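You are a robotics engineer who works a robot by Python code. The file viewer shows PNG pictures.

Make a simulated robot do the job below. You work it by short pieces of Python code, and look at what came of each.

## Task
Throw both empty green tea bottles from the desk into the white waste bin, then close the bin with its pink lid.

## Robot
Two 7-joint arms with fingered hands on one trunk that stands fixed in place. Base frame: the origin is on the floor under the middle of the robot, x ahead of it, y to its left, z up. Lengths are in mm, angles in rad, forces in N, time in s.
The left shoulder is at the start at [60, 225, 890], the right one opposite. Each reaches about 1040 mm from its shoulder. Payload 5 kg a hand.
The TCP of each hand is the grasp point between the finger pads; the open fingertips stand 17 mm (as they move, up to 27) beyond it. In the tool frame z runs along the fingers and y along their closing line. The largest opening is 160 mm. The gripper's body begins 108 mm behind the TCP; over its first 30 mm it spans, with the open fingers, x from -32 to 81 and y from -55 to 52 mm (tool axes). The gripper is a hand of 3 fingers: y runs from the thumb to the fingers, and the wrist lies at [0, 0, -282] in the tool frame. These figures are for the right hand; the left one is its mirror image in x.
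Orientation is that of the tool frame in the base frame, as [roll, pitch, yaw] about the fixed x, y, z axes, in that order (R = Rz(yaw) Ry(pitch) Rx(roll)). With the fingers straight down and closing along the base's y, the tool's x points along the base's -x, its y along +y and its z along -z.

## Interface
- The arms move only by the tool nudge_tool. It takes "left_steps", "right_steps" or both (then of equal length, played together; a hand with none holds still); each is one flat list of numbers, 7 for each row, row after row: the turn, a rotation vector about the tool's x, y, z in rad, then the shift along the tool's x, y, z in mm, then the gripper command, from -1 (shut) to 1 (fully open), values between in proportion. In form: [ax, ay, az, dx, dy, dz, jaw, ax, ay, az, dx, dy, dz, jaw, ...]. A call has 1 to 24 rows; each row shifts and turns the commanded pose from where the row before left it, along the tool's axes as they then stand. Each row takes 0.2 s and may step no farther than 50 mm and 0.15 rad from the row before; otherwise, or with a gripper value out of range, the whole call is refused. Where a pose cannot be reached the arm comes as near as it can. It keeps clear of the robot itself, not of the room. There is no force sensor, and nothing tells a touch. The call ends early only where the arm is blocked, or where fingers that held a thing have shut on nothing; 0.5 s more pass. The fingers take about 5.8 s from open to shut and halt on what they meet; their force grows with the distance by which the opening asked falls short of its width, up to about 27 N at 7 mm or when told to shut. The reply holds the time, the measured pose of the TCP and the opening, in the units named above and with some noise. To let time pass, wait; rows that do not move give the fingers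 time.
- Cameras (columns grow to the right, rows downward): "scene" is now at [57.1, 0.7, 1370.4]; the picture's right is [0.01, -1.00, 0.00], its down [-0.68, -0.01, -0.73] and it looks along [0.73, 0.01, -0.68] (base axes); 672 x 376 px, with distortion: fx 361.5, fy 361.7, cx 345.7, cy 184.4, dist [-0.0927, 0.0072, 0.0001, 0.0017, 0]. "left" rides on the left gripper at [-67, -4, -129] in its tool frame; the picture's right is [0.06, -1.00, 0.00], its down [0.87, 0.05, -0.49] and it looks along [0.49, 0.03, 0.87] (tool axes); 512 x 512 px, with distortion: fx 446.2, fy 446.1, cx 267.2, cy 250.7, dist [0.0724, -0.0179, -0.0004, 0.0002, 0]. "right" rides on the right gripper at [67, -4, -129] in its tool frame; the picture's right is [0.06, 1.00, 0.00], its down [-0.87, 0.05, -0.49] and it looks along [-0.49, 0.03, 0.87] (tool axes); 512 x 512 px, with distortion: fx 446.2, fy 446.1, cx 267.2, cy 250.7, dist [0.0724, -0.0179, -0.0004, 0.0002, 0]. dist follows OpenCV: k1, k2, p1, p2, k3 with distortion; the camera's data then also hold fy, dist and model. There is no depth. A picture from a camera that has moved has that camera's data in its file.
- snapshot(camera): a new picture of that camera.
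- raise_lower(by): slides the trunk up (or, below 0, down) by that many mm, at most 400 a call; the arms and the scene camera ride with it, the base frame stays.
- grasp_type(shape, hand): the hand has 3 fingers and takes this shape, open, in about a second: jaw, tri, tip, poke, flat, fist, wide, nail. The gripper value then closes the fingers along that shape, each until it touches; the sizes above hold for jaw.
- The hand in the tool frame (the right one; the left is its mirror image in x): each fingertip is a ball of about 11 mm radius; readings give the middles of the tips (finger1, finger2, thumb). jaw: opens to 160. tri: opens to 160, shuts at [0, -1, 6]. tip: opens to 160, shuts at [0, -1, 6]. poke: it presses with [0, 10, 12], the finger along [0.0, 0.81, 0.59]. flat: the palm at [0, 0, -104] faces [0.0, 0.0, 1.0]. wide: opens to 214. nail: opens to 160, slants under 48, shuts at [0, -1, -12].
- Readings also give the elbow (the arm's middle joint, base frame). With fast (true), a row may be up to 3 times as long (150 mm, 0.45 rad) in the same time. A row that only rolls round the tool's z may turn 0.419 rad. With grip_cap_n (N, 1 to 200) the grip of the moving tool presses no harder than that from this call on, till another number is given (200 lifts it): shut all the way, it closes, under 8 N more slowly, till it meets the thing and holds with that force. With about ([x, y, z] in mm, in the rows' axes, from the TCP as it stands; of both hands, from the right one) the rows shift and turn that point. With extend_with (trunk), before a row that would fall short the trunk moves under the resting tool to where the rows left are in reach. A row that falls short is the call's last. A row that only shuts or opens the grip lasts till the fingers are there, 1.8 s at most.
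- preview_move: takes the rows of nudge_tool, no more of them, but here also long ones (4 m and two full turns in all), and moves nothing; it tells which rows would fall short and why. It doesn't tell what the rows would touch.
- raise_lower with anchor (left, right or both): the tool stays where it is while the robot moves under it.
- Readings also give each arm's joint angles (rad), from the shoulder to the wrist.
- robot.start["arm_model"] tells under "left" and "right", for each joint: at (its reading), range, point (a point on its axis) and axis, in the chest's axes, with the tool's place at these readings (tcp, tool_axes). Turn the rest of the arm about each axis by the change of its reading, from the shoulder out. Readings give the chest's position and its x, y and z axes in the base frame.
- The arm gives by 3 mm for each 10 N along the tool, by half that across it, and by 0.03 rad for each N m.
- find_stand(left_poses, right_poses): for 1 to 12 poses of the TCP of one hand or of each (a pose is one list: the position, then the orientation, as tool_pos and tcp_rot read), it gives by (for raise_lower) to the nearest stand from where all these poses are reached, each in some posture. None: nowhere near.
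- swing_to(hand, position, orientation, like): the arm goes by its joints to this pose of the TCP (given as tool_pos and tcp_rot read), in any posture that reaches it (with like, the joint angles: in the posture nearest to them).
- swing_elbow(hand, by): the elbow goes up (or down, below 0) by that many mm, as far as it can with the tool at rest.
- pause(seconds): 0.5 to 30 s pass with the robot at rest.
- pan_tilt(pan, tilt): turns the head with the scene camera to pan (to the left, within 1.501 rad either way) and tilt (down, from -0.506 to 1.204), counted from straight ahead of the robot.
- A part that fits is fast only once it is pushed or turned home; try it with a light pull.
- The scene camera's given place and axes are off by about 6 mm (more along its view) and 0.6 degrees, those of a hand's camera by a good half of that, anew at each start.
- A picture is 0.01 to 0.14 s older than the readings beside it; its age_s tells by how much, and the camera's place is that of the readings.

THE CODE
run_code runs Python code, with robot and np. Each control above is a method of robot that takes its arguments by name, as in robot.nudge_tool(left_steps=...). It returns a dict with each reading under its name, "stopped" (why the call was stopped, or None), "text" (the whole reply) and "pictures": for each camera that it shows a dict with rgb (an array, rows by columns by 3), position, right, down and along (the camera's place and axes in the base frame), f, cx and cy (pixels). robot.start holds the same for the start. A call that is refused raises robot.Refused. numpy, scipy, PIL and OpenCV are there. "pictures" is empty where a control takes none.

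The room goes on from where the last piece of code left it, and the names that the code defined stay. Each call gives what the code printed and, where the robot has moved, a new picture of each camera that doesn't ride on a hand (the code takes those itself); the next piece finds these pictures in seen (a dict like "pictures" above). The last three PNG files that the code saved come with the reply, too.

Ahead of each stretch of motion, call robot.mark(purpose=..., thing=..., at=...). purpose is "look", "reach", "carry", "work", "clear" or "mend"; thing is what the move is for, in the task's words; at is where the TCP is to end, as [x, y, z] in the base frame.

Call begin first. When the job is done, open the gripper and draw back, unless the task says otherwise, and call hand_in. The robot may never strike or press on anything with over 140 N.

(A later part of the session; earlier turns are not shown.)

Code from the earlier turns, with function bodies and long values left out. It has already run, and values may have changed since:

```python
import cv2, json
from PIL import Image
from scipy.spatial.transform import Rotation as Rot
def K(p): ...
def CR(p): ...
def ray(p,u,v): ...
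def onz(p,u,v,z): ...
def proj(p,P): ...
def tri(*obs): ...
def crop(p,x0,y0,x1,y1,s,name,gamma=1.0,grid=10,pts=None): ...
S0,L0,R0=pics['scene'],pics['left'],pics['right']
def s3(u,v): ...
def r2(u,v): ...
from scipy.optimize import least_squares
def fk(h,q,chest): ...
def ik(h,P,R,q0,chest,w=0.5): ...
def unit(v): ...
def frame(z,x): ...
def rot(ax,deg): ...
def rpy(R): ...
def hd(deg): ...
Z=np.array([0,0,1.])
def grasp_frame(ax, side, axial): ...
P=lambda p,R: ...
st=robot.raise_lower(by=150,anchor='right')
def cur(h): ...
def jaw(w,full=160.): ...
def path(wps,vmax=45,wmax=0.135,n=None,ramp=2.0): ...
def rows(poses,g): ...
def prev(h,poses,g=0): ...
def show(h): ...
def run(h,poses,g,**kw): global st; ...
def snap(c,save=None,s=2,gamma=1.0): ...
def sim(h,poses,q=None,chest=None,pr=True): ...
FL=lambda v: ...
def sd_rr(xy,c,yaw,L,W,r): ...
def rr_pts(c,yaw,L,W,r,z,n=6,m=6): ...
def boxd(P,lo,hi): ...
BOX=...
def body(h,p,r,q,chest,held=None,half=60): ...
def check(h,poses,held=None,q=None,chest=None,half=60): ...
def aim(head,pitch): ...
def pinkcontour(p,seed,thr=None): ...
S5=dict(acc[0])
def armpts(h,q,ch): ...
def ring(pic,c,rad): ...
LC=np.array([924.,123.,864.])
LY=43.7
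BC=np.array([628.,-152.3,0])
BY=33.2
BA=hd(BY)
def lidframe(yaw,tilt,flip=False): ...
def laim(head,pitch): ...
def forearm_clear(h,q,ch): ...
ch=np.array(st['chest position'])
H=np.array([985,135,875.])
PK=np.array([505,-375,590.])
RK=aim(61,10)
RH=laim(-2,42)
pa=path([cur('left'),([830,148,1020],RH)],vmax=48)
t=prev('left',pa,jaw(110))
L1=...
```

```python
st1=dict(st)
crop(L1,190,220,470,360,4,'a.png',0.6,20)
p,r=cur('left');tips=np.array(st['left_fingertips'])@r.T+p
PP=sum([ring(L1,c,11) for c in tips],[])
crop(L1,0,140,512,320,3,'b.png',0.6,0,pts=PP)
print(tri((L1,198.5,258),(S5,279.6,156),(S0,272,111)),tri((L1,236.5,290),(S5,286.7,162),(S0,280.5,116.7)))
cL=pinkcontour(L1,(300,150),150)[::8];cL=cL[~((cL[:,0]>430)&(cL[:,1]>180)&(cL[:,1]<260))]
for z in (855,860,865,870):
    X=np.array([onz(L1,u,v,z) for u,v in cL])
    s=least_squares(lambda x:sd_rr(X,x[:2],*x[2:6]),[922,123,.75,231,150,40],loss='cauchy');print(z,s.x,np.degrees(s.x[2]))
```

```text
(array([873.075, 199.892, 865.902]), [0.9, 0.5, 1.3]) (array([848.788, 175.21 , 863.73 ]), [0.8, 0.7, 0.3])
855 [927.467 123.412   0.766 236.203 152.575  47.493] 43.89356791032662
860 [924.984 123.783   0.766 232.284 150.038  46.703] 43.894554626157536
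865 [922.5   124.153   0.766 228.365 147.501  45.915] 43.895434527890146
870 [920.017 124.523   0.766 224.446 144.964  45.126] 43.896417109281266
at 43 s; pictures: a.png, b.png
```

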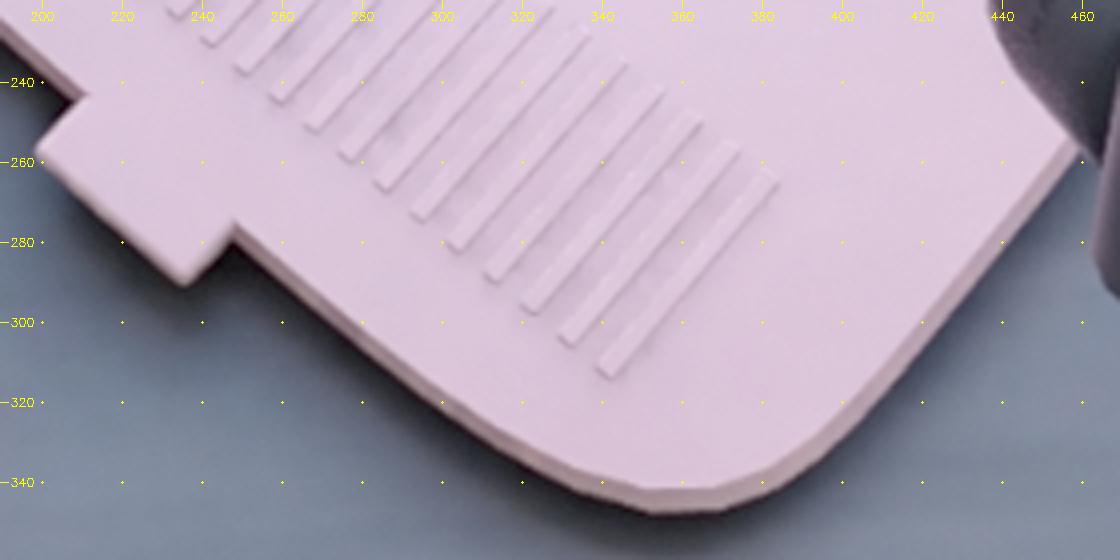

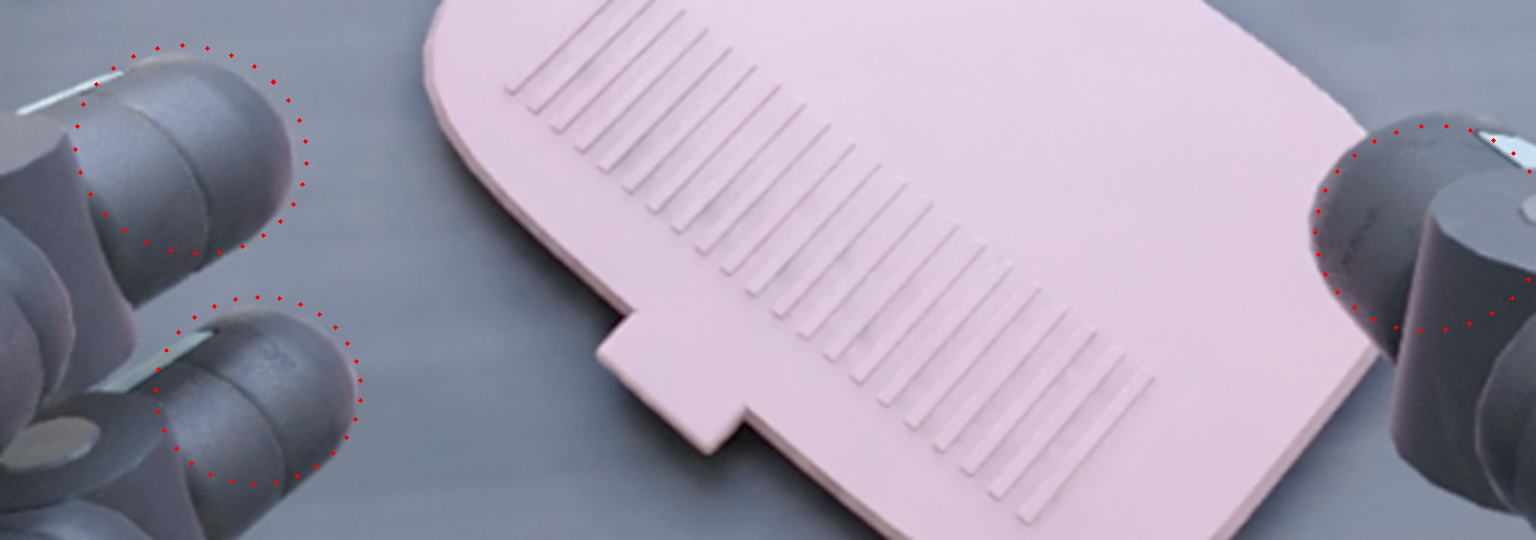

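```python
LC=np.array([923.5,124.,863.]);LY=43.9
F2=np.array([15,91,6.]);TH=np.array([0,-92,5.])
def hookpose(mid,head,pitch):
    R=laim(head,pitch)
    d=unit(F2-TH);Rt=Rot.align_vectors([[0,1,0],[0,0,1]],[d,[0,0,1]],weights=[1e4,1])[0].as_matrix()
    R=R@Rt;return np.array(mid,float)-R@((F2+TH)/2),R
Hm=np.array([1000,134,864.])
p,r=hookpose(Hm,-11.8,43);bb=np.array([p+r@F2,p+r@TH]);print(p,bb,sd_rr(bb,LC[:2],np.radians(LY),231,150,46))
pa=path([cur('left'),hookpose(Hm+[-12,0,42],-11.8,43)],vmax=40);t=prev('left',pa,1);q=check('left',pa,half=95)
pb=path([pa[-1],hookpose(Hm,-11.8,43)],vmax=20)+[hookpose(Hm-[150*s,0,0],-11.8,43+20*s) for s in np.linspace(0,1,8)[1:]]
t2=prev('left',pa+pb[1:],1);sim('left',pb,q)
if 'every row' in t2:
    robot.mark(purpose='reach',thing='pink lid',at=FL(p))
    run('left',pa,1)
    L2=snap('left','a.png')
```

```text
[1001.051  133.633  873.247] [[1018.774  223.868  864.   ]
 [ 981.226   44.132  864.   ]] [22.399 22.576]
6 rows: every row is in reach
left fingertips at the last pose, as now bent (base frame): [[1023.0, 193.0, 927.0], [1003.0, 200.0, 904.0], [978.0, 69.0, 908.0]]
[ 845.  146. 1011.] [-0.36  0.67 -0.24  1.51 -0.97  0.33  2.27] 0.0 el [ 324.  241. 1346.] wr [ 637.  157. 1201.] {}
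[877. 143. 989.] [-0.26  0.75 -0.14  1.39 -0.94  0.35  2.15] 0.0 el [ 354.  248. 1317.] wr [ 670.  161. 1180.] {'top': 114}
[909. 141. 968.] [-0.17  0.85 -0.03  1.26 -0.92  0.38  2.  ] 0.0 el [ 382.  255. 1282.] wr [ 703.  165. 1159.] {'top': 91, 'drawer': 111}
[941. 138. 947.] [-0.09  0.96  0.07  1.09 -0.89  0.44  1.83] 0.0 el [ 409.  260. 1241.] wr [ 736.  169. 1139.] {'top': 69, 'drawer': 89}
[973. 135. 926.] [-0.04  1.09  0.18  0.88 -0.87  0.53  1.62] 0.0 el [ 433.  258. 1191.] wr [ 770.  172. 1118.] {'top': 47, 'drawer': 67}
[989. 134. 915.] [-0.02  1.17  0.23  0.74 -0.85  0.59  1.49] 0.0 el [ 444.  251. 1161.] wr [ 787.  174. 1107.] {'top': 36, 'drawer': 56}
17 rows: every row is in reach
left fingertips at the last pose, as now bent (base frame): [[890.0, 192.0, 876.0], [865.0, 200.0, 862.0], [841.0, 69.0, 864.0]]
[991. 134. 908.] [-0.02  1.19  0.23  0.72 -0.85  0.59  1.49] 0.0 el [ 446.  250. 1155.] wr [ 789.  174. 1100.]
[995. 134. 894.] [-0.01  1.22  0.24  0.69 -0.85  0.59  1.48] 0.0 el [ 450.  247. 1142.] wr [ 793.  174. 1086.]
[999. 134. 880.] [-0.01  1.26  0.24  0.66 -0.85  0.59  1.46] 0.0 el [ 453.  244. 1128.] wr [ 797.  174. 1072.]
[1001.  134.  873.] [-0.    1.28  0.25  0.63 -0.85  0.59  1.45] 0.0 el [ 455.  242. 1121.] wr [ 799.  174. 1065.]
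[980. 134. 873.] [-0.01  1.21  0.22  0.75 -0.85  0.59  1.5 ] 0.0 el [ 448.  250. 1146.] wr [ 788.  172. 1075.]
[959. 133. 873.] [-0.02  1.15  0.19  0.84 -0.86  0.62  1.53] 0.0 el [ 442.  255. 1167.] wr [ 777.  170. 1085.]
[938. 133. 873.] [-0.03  1.1   0.18  0.92 -0.86  0.65  1.55] 0.0 el [ 435.  259. 1185.] wr [ 766.  168. 1094.]
[917. 133. 873.] [-0.03  1.06  0.17  0.99 -0.86  0.68  1.56] 0.0 el [ 429.  262. 1200.] wr [ 756.  165. 1102.]
[896. 133. 873.] [-0.04  1.03  0.16  1.04 -0.86  0.72  1.56] 0.0 el [ 422.  264. 1214.] wr [ 747.  163. 1110.]
[875. 133. 873.] [-0.05  0.99  0.15  1.1  -0.86  0.76  1.55] 0.0 el [ 416.  266. 1226.] wr [ 738.  160. 1117.]
[854. 133. 872.] [-0.06  0.96  0.15  1.14 -0.86  0.8   1.55] 0.0 el [ 410.  267. 1237.] wr [ 729.  158. 1123.]
44.2 None left [991.6, 136.2, 915.0] [3.042, 0.822, 2.813] w 159.1 q [-0.014, 1.173, 0.239, 0.737, -0.871, 0.593, 1.503] elbow [446.2, 254.0, 1160.7] tips [[-14.7, 90.0, 5.2], [15.1, 90.2, 7.0], [0.4, -93.3, 5.1]] chest [-0.7, -0.4, 1041.1]
err [ 2.549  2.567 -0.247] [ 0.003 -0.007  0.002]
{"left joints allow a turn about the tool's z of": [4.538, -2.269]}
at 44 s; pictures: scene, a.png
```

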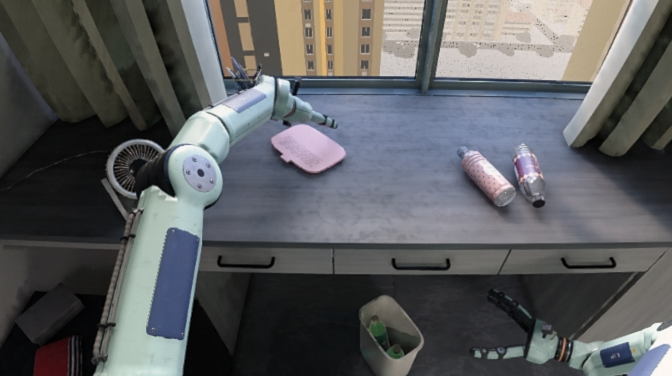

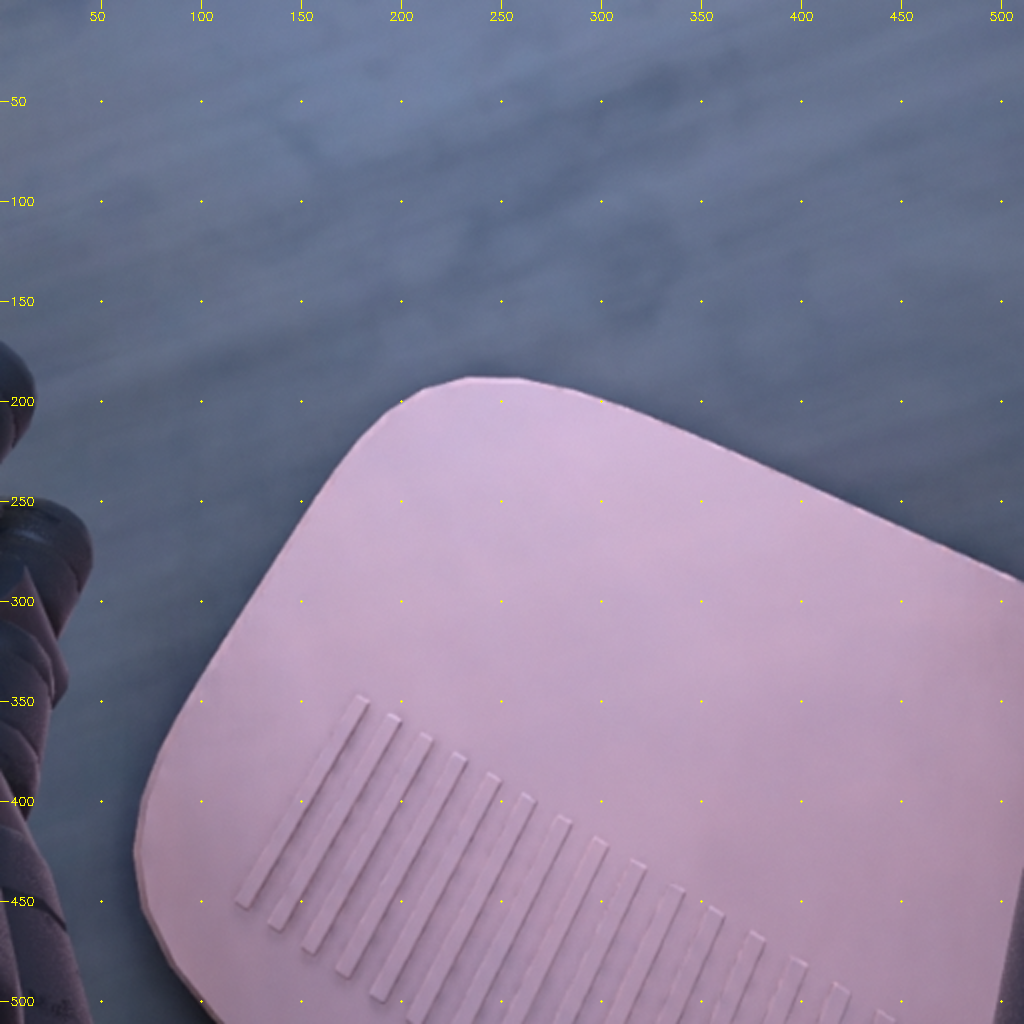

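```python
def avg(c,n=5):
    acc=[robot.snapshot(camera=c) for _ in range(n)];ps=[a['pictures'][c] for a in acc];o=dict(ps[0])
    o['rgb']=np.mean([a['rgb'] for a in ps],0).round().astype(np.uint8)
    for k in('position','right','down','along'):o[k]=np.mean([a[k] for a in ps],0)
    o['sd']=(np.std([a['position'] for a in ps],0),np.std([a['along'] for a in ps],0));o['keys']=list(acc[0].keys());return o
L2a=avg('left');print(L2a['position'],L2['position'],L2a['sd'],L2a['along'],L2['along'],L2a['keys'])
print(tri((L1,210,131),(L2a,181,349)),tri((L1,170,170),(L2a,121,452.5)))
def ortho(p,z,x0,x1,y0,y1,res=0.5):
    X,Y=np.meshgrid(np.arange(x0,x1,res),np.arange(y0,y1,res),indexing='ij')
    uv=proj(p,np.c_[X.ravel(),Y.ravel(),np.full(X.size,z)]).astype(np.float32).reshape(*X.shape,2)
    return cv2.remap(p['rgb'].astype(np.float32),uv[...,0],uv[...,1],cv2.INTER_CUBIC)
def bp(a,s1,s2): a=np.log(a.mean(2).clip(1));return cv2.GaussianBlur(a,(0,0),s1)-cv2.GaussianBlur(a,(0,0),s2)
def sweep(A,B,box,zs,s1=2,s2=14):
    out=[]
    for z in zs:
        a=bp(ortho(A,z,*box),s1,s2);b=bp(ortho(B,z,*box),s1,s2)
        m=cv2.matchTemplate(a,b[:,8:-8].copy(),cv2.TM_CCOEFF_NORMED);out.append((z,round(float(m.max()),2),int(m.argmax())-8))
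    return out
print(sweep(L1,L2a,(1050,1110,30,170),range(838,858)))
print(sweep(L1,L2a,(925,965,165,205),range(856,870),1,4))
```

```text
[ 939.5  136.  1051.8] [ 939.5  136.  1051.8] (array([0., 0., 0.]), array([0., 0., 0.])) [ 0.32   0.015 -0.947] [ 0.32   0.015 -0.947] ['stopped', 'text', 'taken', 'pictures']
(array([973.475, 186.876, 864.383]), [0.5, 0.5]) (array([942.028, 217.359, 867.286]), [0.1, 0.1])
[(838, -0.04, 7), (839, -0.03, 7), (840, -0.02, 7), (841, 0.01, 5), (842, 0.05, 4), (843, 0.09, 8), (844, 0.11, 8), (845, 0.13, 8), (846, 0.13, 8), (847, 0.14, 8), (848, 0.14, 8), (849, 0.15, 8), (850, 0.15, 8), (851, 0.14, 8), (852, 0.12, 8), (853, 0.1, 8), (854, 0.08, 8), (855, 0.07, 6), (856, 0.07, 4), (857, 0.07, 3)]
[(856, 0.18, -8), (857, 0.04, 8), (858, 0.31, 8), (859, 0.59, 8), (860, 0.81, 8), (861, 0.91, 8), (862, 0.91, 7), (863, 0.91, 6), (864, 0.91, 5), (865, 0.92, 5), (866, 0.93, 4), (867, 0.94, 3), (868, 0.95, 2), (869, 0.94, 1)]
at 44 s; pictures: none, as the robot has not moved
```

```python
print(tri((L1,355,73),(L2a,315,135)))
box=(1030,1120,20,170)
def sweep2(A,B,box,zs,s1,s2,mask=None):
    out=[]
    for z in zs:
        a=bp(ortho(A,z,*box),s1,s2)[20:-20,20:-20];b=bp(ortho(B,z,*box),s1,s2)[20:-20,20:-20]
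        m=cv2.matchTemplate(a,b[:,12:-12].copy(),cv2.TM_CCOEFF_NORMED);out.append((z,round(float(m.max()),2),int(m.argmax())-12))
    return out
print(sweep2(L1,L2a,(1065,1125,0,200),range(836,862),4,12))
im=np.hstack([bp(ortho(P_,850,960,1130,-20,260),2,30)[::-1,::-1] for P_ in (L1,L2a)])
Image.fromarray((128+im*2500).clip(0,255).astype(np.uint8)).save('a.png')
```

```text
(array([1123.542,   57.784,  732.314]), [18.6, 18.6])
[(836, 0.12, 12), (837, 0.12, 12), (838, 0.12, 12), (839, 0.12, 12), (840, 0.12, 12), (841, 0.1, 12), (842, 0.08, 12), (843, 0.06, 12), (844, 0.04, 9), (845, 0.02, 6), (846, 0.01, 3), (847, 0.01, 0), (848, 0.0, -4), (849, 0.0, -12), (850, 0.0, -12), (851, 0.0, -12), (852, 0.0, -12), (853, 0.0, -12), (854, 0.0, -12), (855, 0.0, -12), (856, 0.0, -12), (857, 0.0, -12), (858, 0.0, -12), (859, 0.0, -12), (860, 0.0, -12), (861, 0.0, -12)]
at 44 s; pictures: a.png
```

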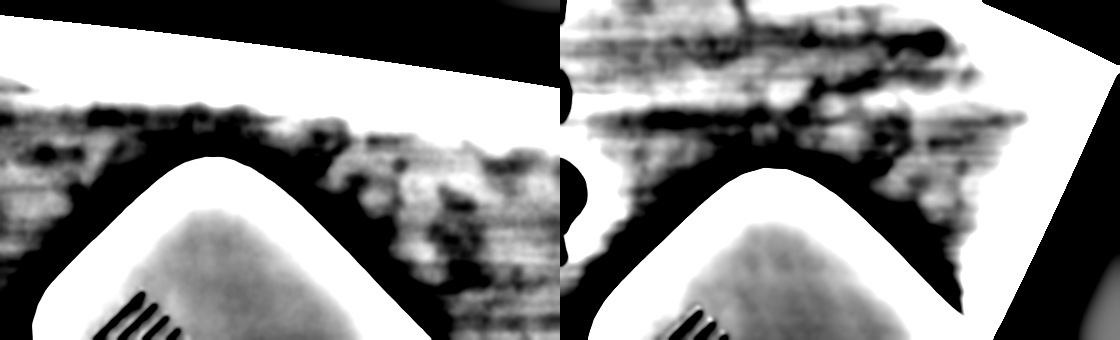

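```python
def mbp(a,m,s1,s2):
    a=np.log(a.mean(2).clip(1));g=lambda s:cv2.GaussianBlur(a*m,(0,0),s)/(cv2.GaussianBlur(m,(0,0),s)+1e-6);return g(s1)-g(s2)
box=(960,1090,-20,260)
X,Y=np.meshgrid(np.arange(box[0],box[1],.5),np.arange(box[2],box[3],.5),indexing='ij');PP=np.c_[X.ravel(),Y.ravel(),np.full(X.size,850.)]
u1=proj(L1,PP);u2=proj(L2a,PP)
m=((sd_rr(PP,LC[:2],np.radians(LY),231,150,46)>18)&(u1[:,1]>8)&(u1[:,0]>100)&(u1[:,0]<500)&(u2[:,0]>60)&(u2[:,0]<490)).reshape(X.shape).astype(np.float32)
for z in range(842,860):
    best=[]
    a=mbp(ortho(L1,z,*box),m,3,14)
    for dy in np.arange(-3,3.1,1):
        b=mbp(ortho(L2a,z,box[0],box[1],box[2]+dy,box[3]+dy),m,3,14);best.append((round(float(np.corrcoef(a[m>0],b[m>0])[0,1]),3),dy))
    print(z,max(best))
# lid's far top edge in both
c1=pinkcontour(L1,(300,150),160);c1=c1[(c1[:,0]>170)&(c1[:,0]<420)&(c1[:,1]<155)][::6]
c2=pinkcontour(L2a,(300,300),140);c2=c2[(c2[:,0]>120)&(c2[:,0]<500)&(c2[:,1]<300)][::6]
for z in (860,862,864,866,868):
    A=np.array([onz(L1,u,v,z) for u,v in c1]);B=np.array([onz(L2a,u,v,z) for u,v in c2]);a=hd(LY);n=hd(LY-90)
    print(z,A[:,0].max().round(1),B[:,0].max().round(1),(A@a).max().round(1),(B@a).max().round(1),(A@n).max().round(1),(B@n).max().round(1))
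```

```text
842 (0.552, np.float64(-1.0))
843 (0.598, np.float64(-1.0))
844 (0.64, np.float64(-1.0))
845 (0.69, np.float64(-1.0))
846 (0.74, np.float64(-1.0))
847 (0.787, np.float64(-1.0))
848 (0.828, np.float64(-1.0))
849 (0.861, np.float64(-1.0))
850 (0.888, np.float64(-1.0))
851 (0.909, np.float64(-1.0))
852 (0.923, np.float64(-1.0))
853 (0.931, np.float64(-1.0))
854 (0.93, np.float64(-1.0))
855 (0.922, np.float64(-1.0))
856 (0.908, np.float64(-1.0))
857 (0.887, np.float64(0.0))
858 (0.856, np.float64(0.0))
859 (0.309, np.float64(0.0))
860 1042.1 1040.4 868.4 866.9 627.7 627.0
862 1040.3 1039.4 867.0 865.9 626.4 626.2
864 1038.6 1038.3 865.6 864.9 625.1 625.5
866 1036.8 1037.3 864.2 863.9 623.8 624.7
868 1035.0 1036.2 862.9 862.9 622.5 623.9
at 44 s; pictures: none, as the robot has not moved
```

```python
Hm=np.array([999,134,864.5])
pa=path([cur('left'),hookpose(Hm+[-1,0,16],-11.8,43),hookpose(Hm,-11.8,43)],vmax=17)
ss=np.cumsum([8,14,22,26,26,26,22,14,7])/165
pb=[hookpose(Hm-[165*s,0,0],-11.8,43+24*s) for s in ss]
t=prev('left',pa+pb,1)
if 'every row' in t:
    robot.mark(purpose='work',thing='pink lid',at=FL(pb[-1][0]))
    run('left',pa+pb,1)
    L3=snap('left','a.png')
    p,r=cur('left');print(np.array(st['left_fingertips'])@r.T+p)
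```

```text
13 rows: every row is in reach
left fingertips at the last pose, as now bent (base frame): [[879.0, 214.0, 877.0], [853.0, 222.0, 865.0], [815.0, 43.0, 866.0]]
47.3 None left [839.2, 132.1, 873.9] [3.1, 0.404, 2.846] w 159.2 q [-0.065, 0.958, 0.164, 1.129, -0.878, 0.911, 1.503] elbow [409.1, 265.9, 1237.8] tips [[-14.7, 90.0, 5.2], [14.8, 91.3, 6.6], [0.4, -93.3, 5.1]] chest [-0.3, 0.0, 1039.5]
err [ 0.561 -0.783  1.401] [ 0.    -0.005 -0.   ]
{"left joints allow a turn about the tool's z of": [4.538, -2.618]}
[[878.935 214.225 878.342]
 [853.887 223.271 865.509]
 [815.13   42.206 865.49 ]]
at 47 s; pictures: scene, a.png
```

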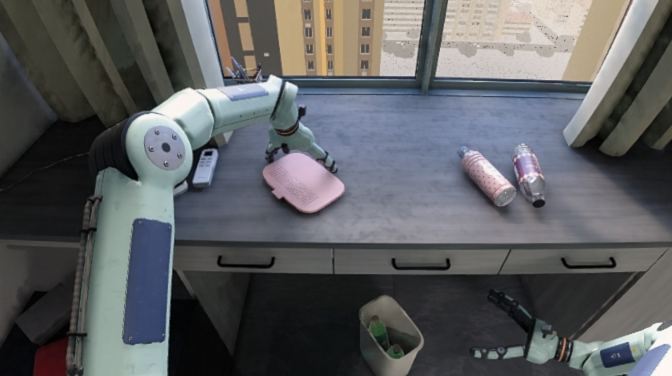

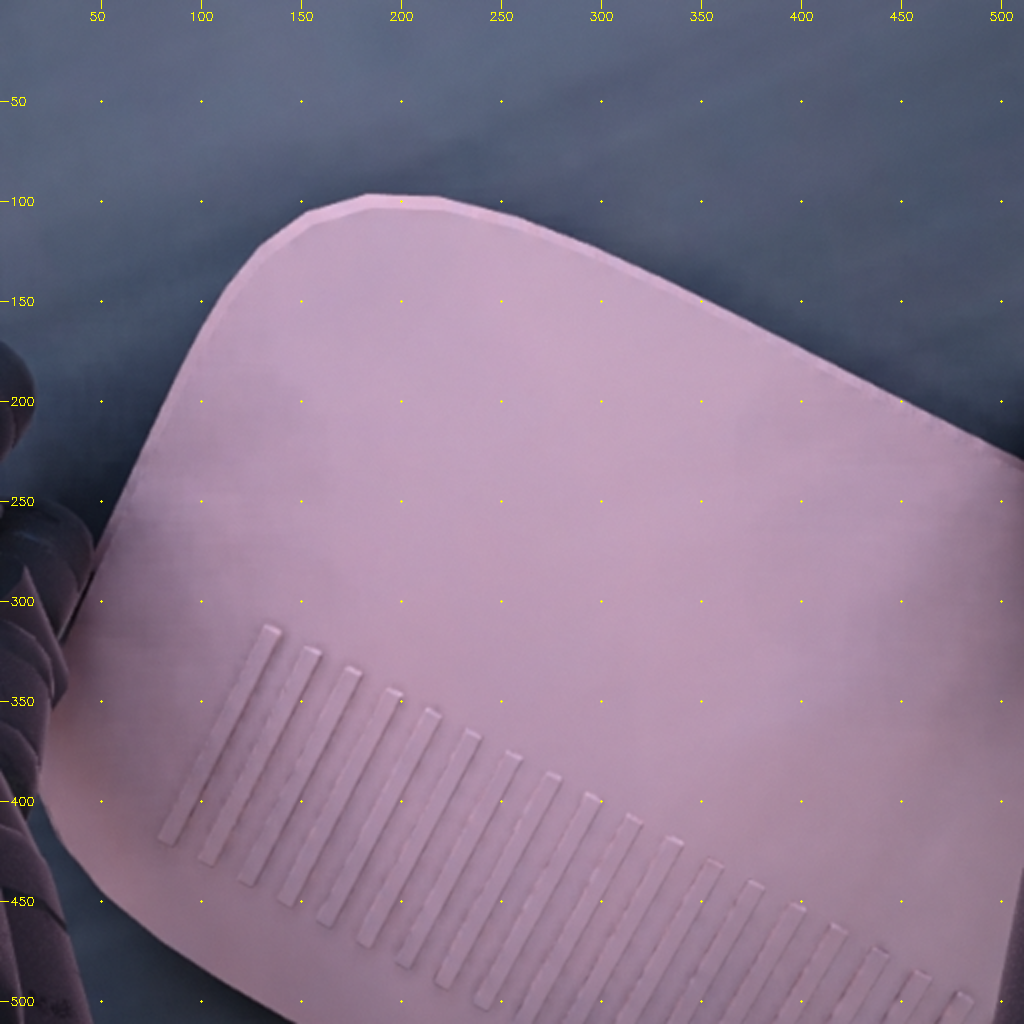

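```python
S6=seen['scene'];c=pinkcontour(S6,(315,185),140)[::4]
X=np.array([onz(S6,u,v,864) for u,v in c])
s=least_squares(lambda x:sd_rr(X,x[:2],*x[2:6]),[775,123,.75,231,150,45],loss='cauchy');print('scene',s.x,np.degrees(s.x[2]))
# outline in lid frame from L1
X=np.array([onz(L1,u,v,862.5) for u,v in cL]);s=least_squares(lambda x:sd_rr(X,x[:2],*x[2:6]),[922,123,.75,231,150,40],loss='cauchy');F1=s.x;print(F1)
def tolid(X,c,yaw): return (np.atleast_2d(X)[:,:2]-c)@np.array([[np.cos(yaw),-np.sin(yaw)],[np.sin(yaw),np.cos(yaw)]])
O=tolid(X,F1[:2],F1[2])
for a in range(-90,91,10):
    k=np.abs(O[:,0]-a)<1.5;print(a,O[k,1].max().round(1),O[k,1].min().round(1),end=' | ')
print('\ntab',tolid([onz(L1,198.5,258,864),onz(L1,236.5,290,864)],F1[:2],F1[2]))
print('ribs',tolid([onz(L1,u,v,865.5) for u,v in [(210,131),(170,170),(381.5,263.5),(341,312.5)]],F1[:2],F1[2]))
e3=[(50,278),(75,218),(100,165),(129,122),(154,104),(184,96),(220,98),(258,108),(300,124),(350,147),(400,172),(450,198),(505,227),(30,422),(52,447),(85,474),(140,508)]
for z in (858,860,862,864):
    X=np.array([onz(L3,u,v,z) for u,v in e3]);s=least_squares(lambda x:sd_rr(X,x[:2],x[2],230.3,x[3],46),[775,123,.75,149]);print(z,s.x,np.degrees(s.x[2]),s.fun.std())
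    print('  rib len',np.linalg.norm(onz(L3,136,314,z+3)-onz(L3,83,420,z+3)),'pitch',np.linalg.norm(onz(L3,136,314,z+3)-onz(L3,482,497,z+3))/16, 'balls',sd_rr(np.array(st['left_fingertips'])@r.T+p,s.x[:2],s.x[2],230.3,s.x[3],46))
```

```text
scene [775.203 124.111   0.742 229.845 148.258  44.859] 42.492138611957586
[923.742 123.968   0.766 230.324 148.77   46.309]
-90 68.1 67.4 | -80 71.3 71.0 | -70 73.1 -72.6 | -60 74.0 -73.7 | -50 74.6 -74.0 | -40 74.8 -74.5 | -30 74.9 -74.5 | -20 74.9 -74.6 | -10 88.0 -74.7 | 0 88.1 -74.8 | 10 88.0 -74.8 | 20 74.9 -74.9 | 30 74.8 -74.8 | 40 74.7 -74.7 | 50 74.5 -74.5 | 60 73.9 -74.0 | 70 72.9 -73.1 | 80 71.2 -71.2 | 90 68.5 -69.0 | 
tab [[ 16.338  88.907]
 [-18.963  88.212]]
ribs [[ 79.28   11.447]
 [ 79.085  54.273]
 [-80.493  10.962]
 [-80.989  54.473]]
858 [776.017 125.602   0.773 153.107] 44.26937998166372 0.8056860625747219
  rib len 45.18854424575473 pitch 8.660561489849892 balls [20.408  8.787 10.465]
860 [775.904 124.653   0.771 151.336] 44.20317353869954 0.815694287633577
  rib len 44.60771462820005 pitch 8.549243218772133 balls [21.16   9.511 10.784]
862 [775.789 123.706   0.77  149.566] 44.13520886778652 0.8313961346381981
  rib len 44.02688501064533 pitch 8.43792494769437 balls [21.91  10.233 11.104]
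864 [775.673 122.763   0.769 147.798] 44.06547014234433 0.8524503313563644
  rib len 43.44605539309062 pitch 8.326606676616604 balls [22.658 10.951 11.426]
at 47 s; pictures: none, as the robot has not moved
```

```python
LC=np.array([775.8,123.5,0]);LY=44.1;OFF=42
RG=lidframe(LY,0);G=LC-OFF*hd(LY)+[0,0,868]
p,r=cur('left')
from scipy.spatial.transform import Slerp
sl=Slerp([0,1],Rot.from_matrix([r,RG]))
pa=path([(p,r),(p+[3,0,22],sl(0.02).as_matrix()),((p+G)/2+[10,0,52],sl(0.35).as_matrix()),(G+[0,0,32],RG)],vmax=30,wmax=0.146,ramp=1.5)
t=prev('left',pa,1);q=sim('left',pa)
print([round(min((pp+rr@tt)[2] for tt in (F2,TH,F2*[-1,1,1]))) for pp,rr in pa])
if 'every row' in t:
    robot.mark(purpose='reach',thing='pink lid',at=FL(G))
    run('left',pa,1)
    L4=snap('left','a.png')
```

```text
16 rows: every row is in reach
left fingertips at the last pose, as now bent (base frame): [[796.0, 19.0, 894.0], [819.0, 39.0, 893.0], [681.0, 160.0, 895.0]]
[842. 132. 893.] [-0.07  0.95  0.18  1.08 -0.88  0.97  1.43] 0.0 el [ 408.  266. 1239.] wr [ 734.  155. 1152.]
[837. 129. 909.] [-0.05  0.94  0.22  1.06 -0.88  1.04  1.24] 0.0 el [ 406.  270. 1242.] wr [ 735.  158. 1170.]
[828. 125. 916.] [-0.04  0.93  0.25  1.06 -0.88  1.09  1.08] 0.0 el [ 403.  275. 1245.] wr [ 733.  159. 1179.]
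[818. 120. 920.] [-0.03  0.92  0.28  1.06 -0.89  1.13  0.93] 0.0 el [ 402.  278. 1246.] wr [ 732.  159. 1185.]
[809. 116. 922.] [-0.02  0.92  0.31  1.06 -0.9   1.18  0.77] 0.0 el [ 402.  279. 1246.] wr [ 731.  158. 1190.]
[802. 113. 923.] [-0.02  0.93  0.33  1.04 -0.92  1.23  0.61] 0.0 el [ 404.  280. 1243.] wr [ 733.  157. 1193.]
[796. 111. 923.] [-0.02  0.94  0.35  1.02 -0.93  1.29  0.44] 0.0 el [ 406.  278. 1240.] wr [ 736.  155. 1195.]
[790. 108. 923.] [-0.02  0.95  0.36  0.99 -0.95  1.34  0.28] 0.0 el [ 408.  275. 1237.] wr [ 739.  152. 1197.]
[784. 106. 922.] [-0.03  0.97  0.36  0.97 -0.97  1.4   0.13] 0.0 el [ 410.  272. 1234.] wr [ 742.  147. 1198.]
[778. 104. 922.] [-0.03  0.98  0.37  0.95 -1.    1.46 -0.03] 0.0 el [ 413.  267. 1231.] wr [ 744.  142. 1199.]
[771. 101. 920.] [-0.04  0.99  0.37  0.93 -1.02  1.51 -0.18] 0.0 el [ 415.  262. 1228.] wr [ 745.  135. 1199.]
[765.  99. 918.] [-0.06  1.    0.37  0.92 -1.05  1.55 -0.32] 0.0 el [ 416.  256. 1226.] wr [ 746.  127. 1198.]
[759.  97. 915.] [-0.07  1.01  0.37  0.91 -1.07  1.59 -0.47] 0.0 el [ 418.  251. 1223.] wr [ 747.  119. 1195.]
[754.  96. 910.] [-0.08  1.03  0.36  0.91 -1.1   1.62 -0.6 ] 0.0 el [ 419.  245. 1221.] wr [ 747.  110. 1192.]
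[749.  95. 904.] [-0.09  1.04  0.36  0.91 -1.13  1.64 -0.74] 0.0 el [ 421.  240. 1219.] wr [ 746.  101. 1186.]
[746.  94. 900.] [-0.1   1.04  0.35  0.91 -1.15  1.66 -0.82] 0.0 el [ 422.  236. 1217.] wr [ 746.   94. 1182.]
[866, 884, 898, 903, 905, 906, 906, 906, 905, 905, 905, 905, 904, 903, 901, 898, 894]
51.0 None left [744.4, 93.7, 899.9] [3.141, 0.005, 0.766] w 159.2 q [-0.089, 1.044, 0.377, 0.916, -1.166, 1.662, -0.819] elbow [425.2, 239.2, 1214.0] tips [[-14.7, 90.0, 5.2], [14.8, 90.1, 5.7], [0.4, -93.3, 5.1]] chest [-0.2, -0.1, 1039.5]
err [-1.239 -0.572 -0.1  ] [-0.004  0.003 -0.004]
{"left joints allow a turn about the tool's z of": [2.094, -4.014]}
at 51 s; pictures: scene, a.png
```

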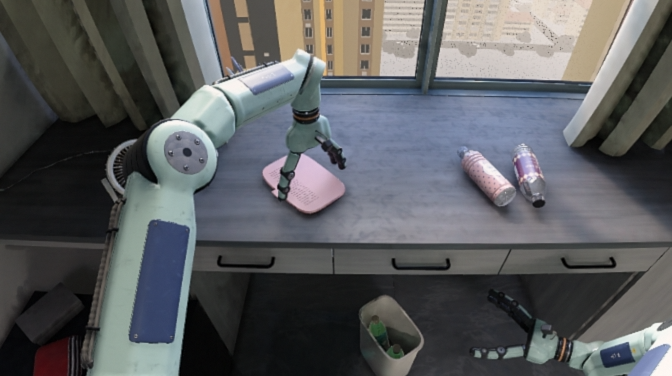

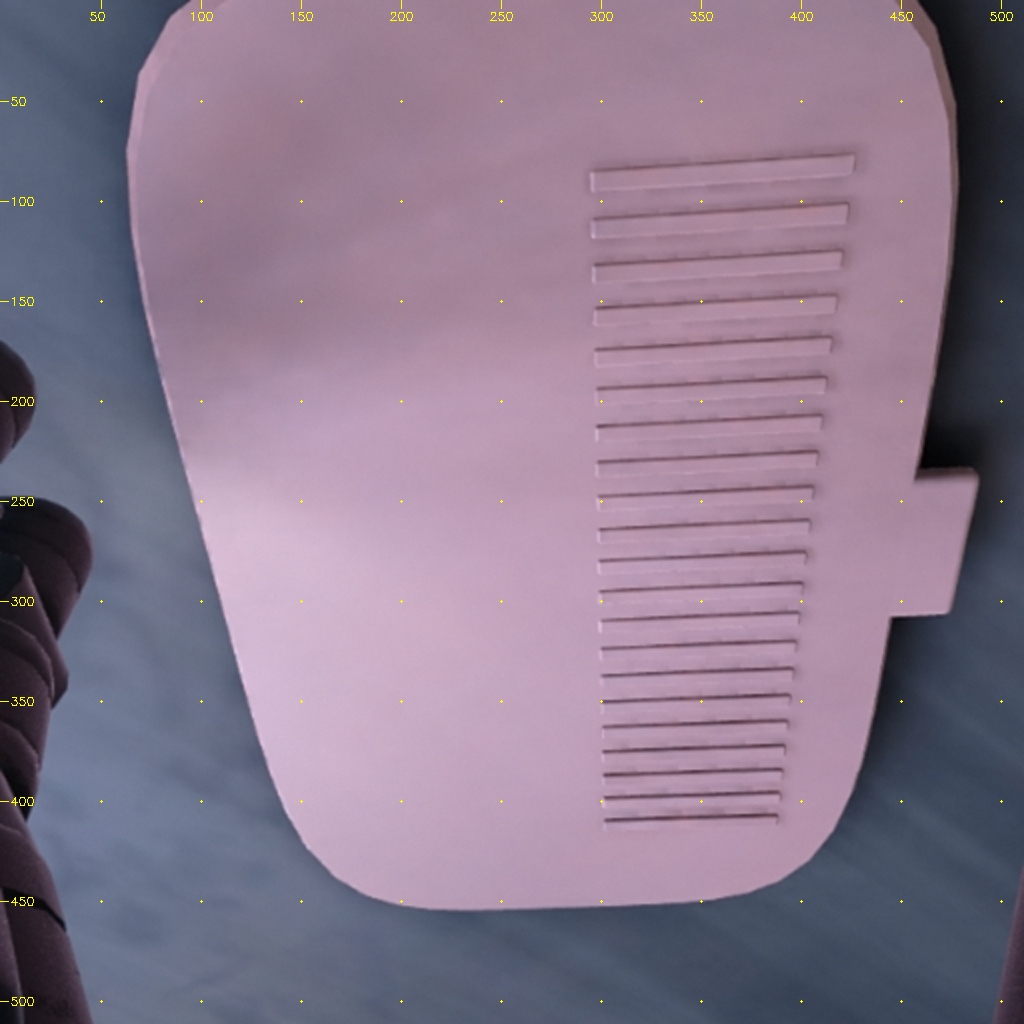

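```python
p,r=cur('left')
e4=[(70,36),(63,77),(66,116),(75,165),(93,235),(110,299),(128,364),(142,400),(153,423),(167,438),(200,451),(260,454),(340,451),(390,440),(416,414),(430,381),(443,322),(460,218),(472,150),(478,92),(477,53),(468,18)]
for z in (858,860,862,864,866):
    X=np.array([onz(L4,u,v,z) for u,v in e4]);s=least_squares(lambda x:sd_rr(X,x[:2],x[2],x[4],x[3],46),[775,123,.75,149,230]);print(z,s.x,np.degrees(s.x[2]),s.fun.std().round(2),'in tool',r.T@(np.r_[s.x[:2],z]-p))
    print('   ribs',np.linalg.norm(onz(L4,360,86,z)-onz(L4,345,410,z)),'tab',r.T@(onz(L4,487,237,z)-p),r.T@(onz(L4,474,305,z)-p))
```

```text
858 [774.788 126.357   0.754 152.46  236.096] 43.20920981364932 0.89 in tool [44.749 -2.494 41.675]
   ribs 166.44160522881327 tab [ 28.429 -92.164  41.704] [ 63.902 -92.359  41.526]
860 [773.767 125.416   0.754 150.742 233.751] 43.20992886908624 0.87 in tool [43.351 -2.522 39.682]
   ribs 164.48691814450544 tab [ 27.309 -91.138  39.71 ] [ 62.367 -91.331  39.535]
862 [772.747 124.474   0.754 149.024 231.408] 43.20937585151657 0.86 in tool [41.952 -2.549 37.689]
   ribs 162.53223106019755 tab [ 26.19  -90.112  37.716] [ 60.831 -90.302  37.543]
864 [771.726 123.531   0.754 147.306 229.065] 43.20708176772347 0.85 in tool [40.554 -2.576 35.696]
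   ribs 160.57754397588963 tab [ 25.071 -89.086  35.722] [ 59.295 -89.274  35.551]
866 [770.707 122.589   0.754 145.589 226.725] 43.20372606261431 0.84 in tool [39.156 -2.603 33.703]
   ribs 158.62285689158182 tab [ 23.952 -88.06   33.728] [ 57.76  -88.245  33.559]
at 51 s; pictures: none, as the robot has not moved
```

```python
RG=lidframe(43.6,0);G=p-1.9*r[:,1];G[2]=866.5
pa=[(p,r),(G+[0,0,20],RG),(G+[0,0,9],RG),(G+[0,0,3],RG),(G,RG)]
robot.mark(purpose='reach',thing='pink lid',at=FL(G))
run('left',pa,1)
L5=snap('left','a.png')
p,r=cur('left');print(np.array(st['left_fingertips'])@r.T+p)
S7=snap('scene');crop(S7,250,130,360,225,9,'b.png',0.8,0)
```

```text
52.2 None left [743.0, 95.2, 866.9] [-3.137, -0.003, 0.759] w 159.2 q [-0.068, 1.063, 0.375, 0.97, -1.157, 1.578, -0.766] elbow [428.1, 245.6, 1205.7] tips [[-15.1, 91.8, 6.6], [15.2, 91.2, 6.0], [0.4, -93.3, 5.1]] chest [-0.5, 0.0, 1039.5]
err [-0.083  0.131  0.4  ] [ 0.005  0.001 -0.002]
{"left joints allow a turn about the tool's z of": [2.269, -5.236]}
[[795.215  18.242 859.833]
 [816.786  39.527 860.527]
 [679.076 163.193 862.23 ]]
at 52 s; pictures: scene, a.png, b.png
```

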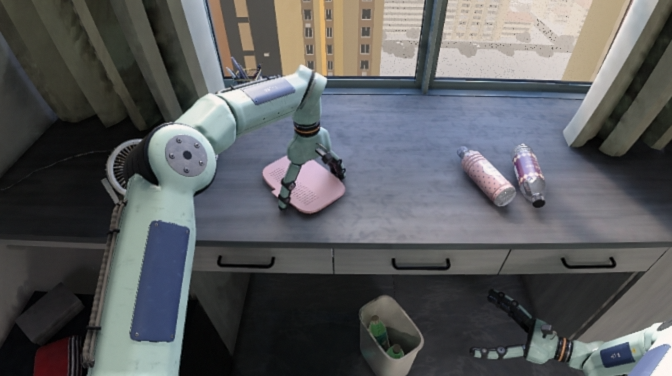

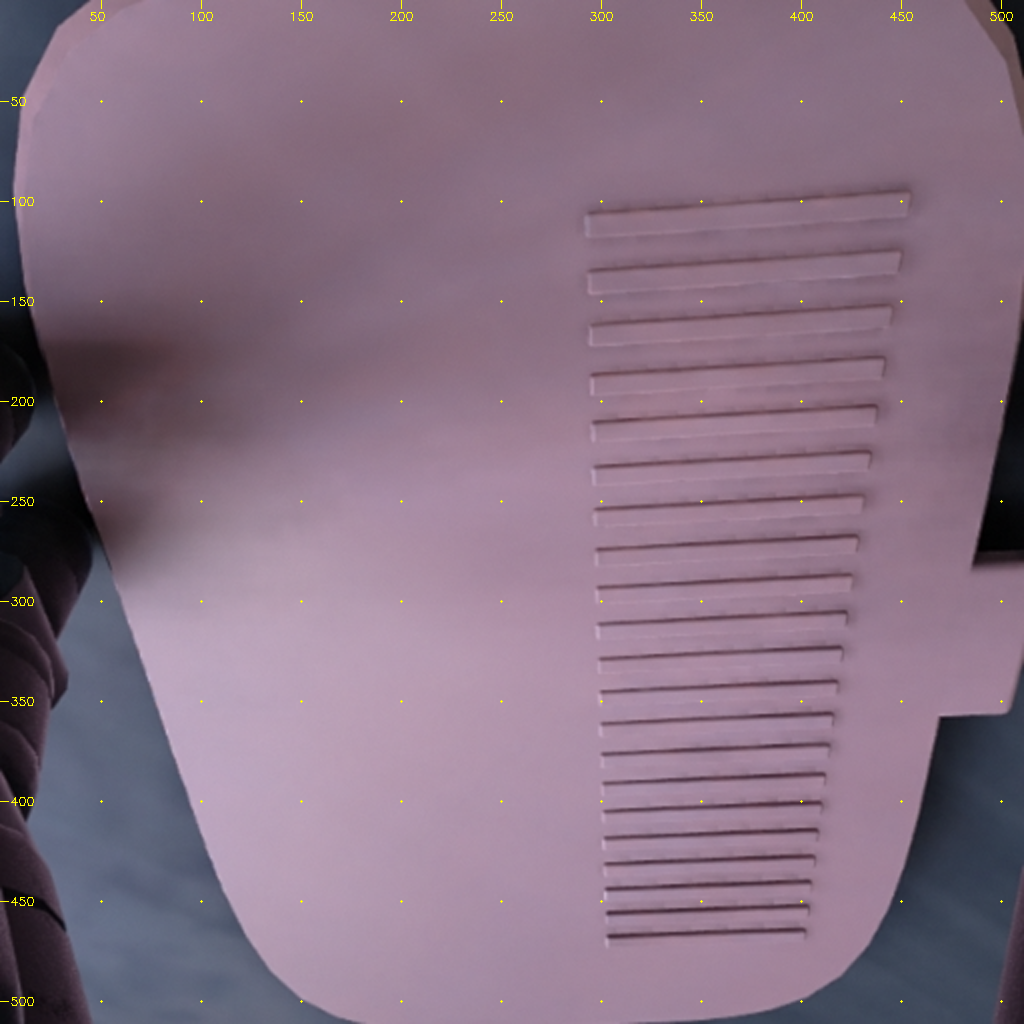

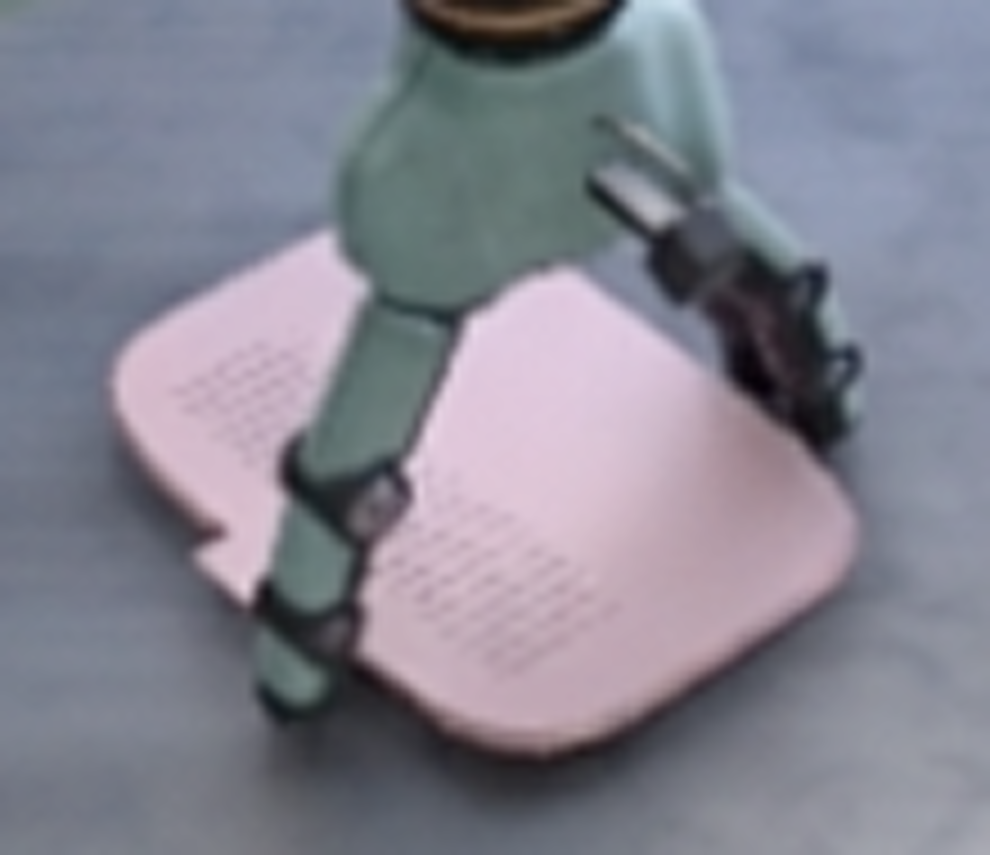

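```python
rib4=[(295,85.5),(426.5,77),(302,409),(388.5,407.3)];rib5=[(292.5,106.5),(455,95.5),(303,467.3),(402.3,464.8)]
print([tri((L4,*a),(L5,*b)) for a,b in zip(rib4,rib5)])
for z in (860,862,864):
    A=np.array([onz(L5,*b,z) for b in rib5]);B=np.array([onz(L4,*b,z) for b in rib4]);print(z,np.linalg.norm(A[0]-A[2]),np.linalg.norm(A[0]-A[1]),np.linalg.norm(A[2]-A[3]),np.linalg.norm(B[0]-B[2]))
    print('   edges',[(r.T@(onz(L5,u,v,z)-p)).round(1) for u,v in [(26,195),(52,272),(502,205),(487,275)]])
```

```text
[(array([705.741,  73.252, 880.267]), [0.0, 0.0]), (array([677.277, 107.037, 868.02 ]), [0.4, 0.4]), (array([825.047, 186.522, 862.642]), [0.2, 0.2]), (array([795.231, 220.435, 861.933]), [0.2, 0.2])]
860 164.02565884992765 46.06598550724875 45.71059687366872 164.2302600869713
   edges [array([-15.6,  74.2,   6.5]), array([13. , 74.8,  6.6]), array([ -2.3, -76.6,   7.2]), array([ 24.4, -76.7,   7.3])]
862 161.57385527967463 45.37740575377714 45.02732935687241 162.27862300928894
   edges [array([-16.4,  73. ,   4.5]), array([11.9, 73.6,  4.6]), array([ -3.3, -75.5,   5.2]), array([ 23. , -75.6,   5.3])]
864 159.12205170942158 44.68882600030554 44.34406184007617 160.3269859316066
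   edges [array([-17.1,  71.8,   2.5]), array([10.7, 72.4,  2.6]), array([ -4.2, -74.4,   3.2]), array([ 21.7, -74.5,   3.3])]
at 52 s; pictures: none, as the robot has not moved
```

```python
robot.mark(purpose='reach',thing='pink lid',at=FL(G-[0,0,1.5]))
st=robot.nudge_tool(left_steps=[0,0,0,0,0,1.5,1, 0,0,0,0,0,0,-1],grip_cap_n=16);show('left')
L6=snap('left','a.png')
p,r=cur('left');print(np.array(st['left_fingertips'])@r.T+p)
```

```text
53.7 None left [743.7, 95.5, 866.6] [-3.141, -0.001, 0.759] w 143.9 q [-0.065, 1.059, 0.379, 0.977, -1.155, 1.567, -0.761] elbow [423.8, 245.6, 1206.2] tips [[-14.5, 82.4, 5.9], [15.4, 82.7, 5.8], [0.3, -85.7, 4.6]] chest [-0.5, -0.1, 1039.5]
[[789.889  25.745 860.637]
 [811.789  46.104 860.766]
 [684.941 157.889 862.051]]
at 54 s; pictures: scene, a.png
```

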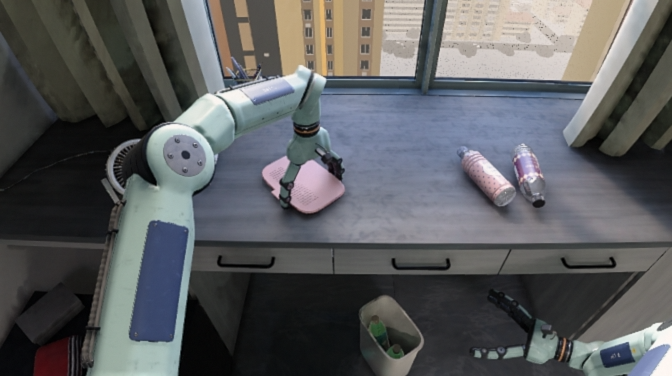

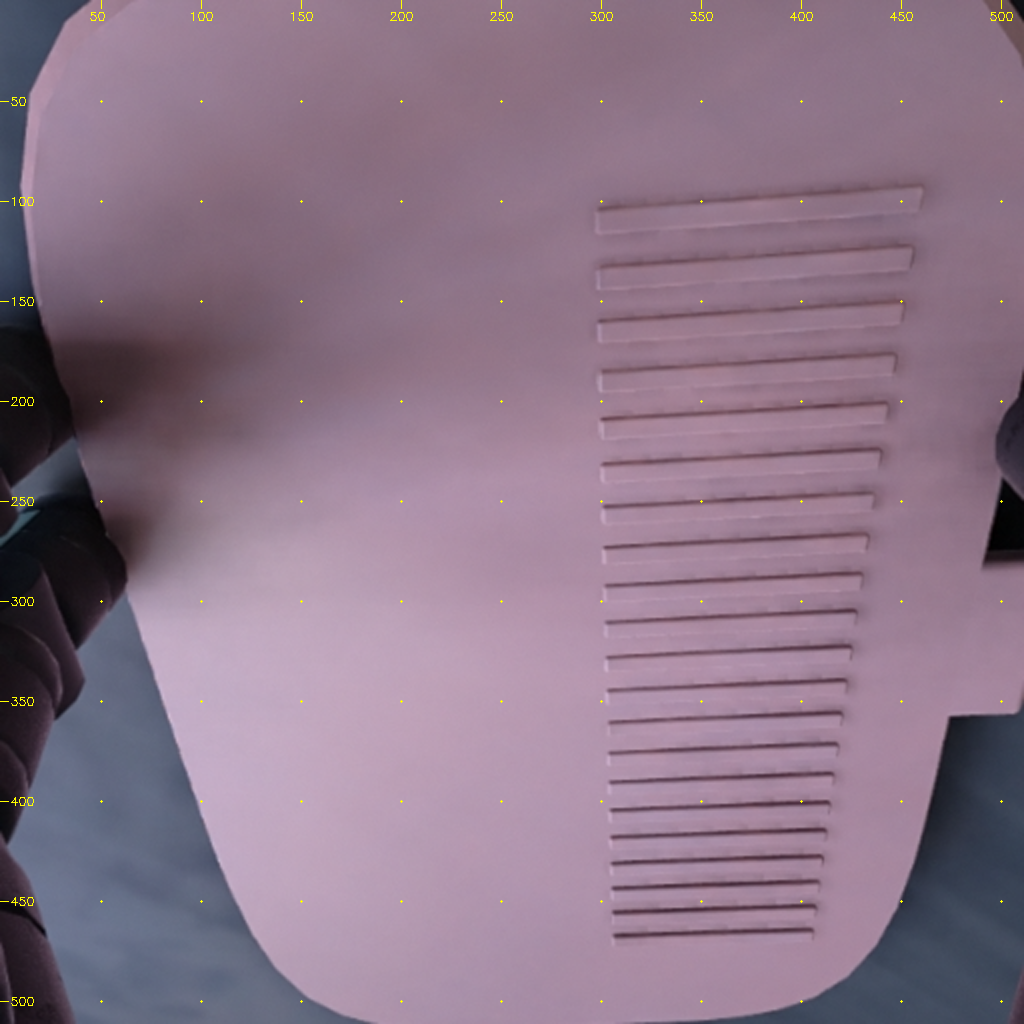

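```python
T=BC-OFF*BA+[0,0,314]
robot.mark(purpose='carry',thing='pink lid',at=FL(T))
pa=[(p,r)]+[(p+[0,0,h],r) for h in (4,11,19,27,33)]
run('left',pa,-1)
L7=snap('left','a.png')
S8=snap('scene');crop(S8,250,120,360,215,9,'b.png',0.8,0)
```

```text
55.1 None left [743.7, 94.9, 896.8] [-3.138, -0.002, 0.757] w 143.4 q [-0.093, 1.037, 0.361, 0.93, -1.155, 1.646, -0.817] elbow [422.0, 238.5, 1219.8] tips [[-15.1, 80.8, 5.1], [15.4, 82.7, 5.8], [0.3, -85.7, 4.6]] chest [-0.3, 0.0, 1039.5]
err [ 0.  -0.6 -2.8] [ 0.003  0.001 -0.002]
{"left joints allow a turn about the tool's z of": [2.094, -4.014]}
at 55 s; pictures: scene, a.png, b.png
```

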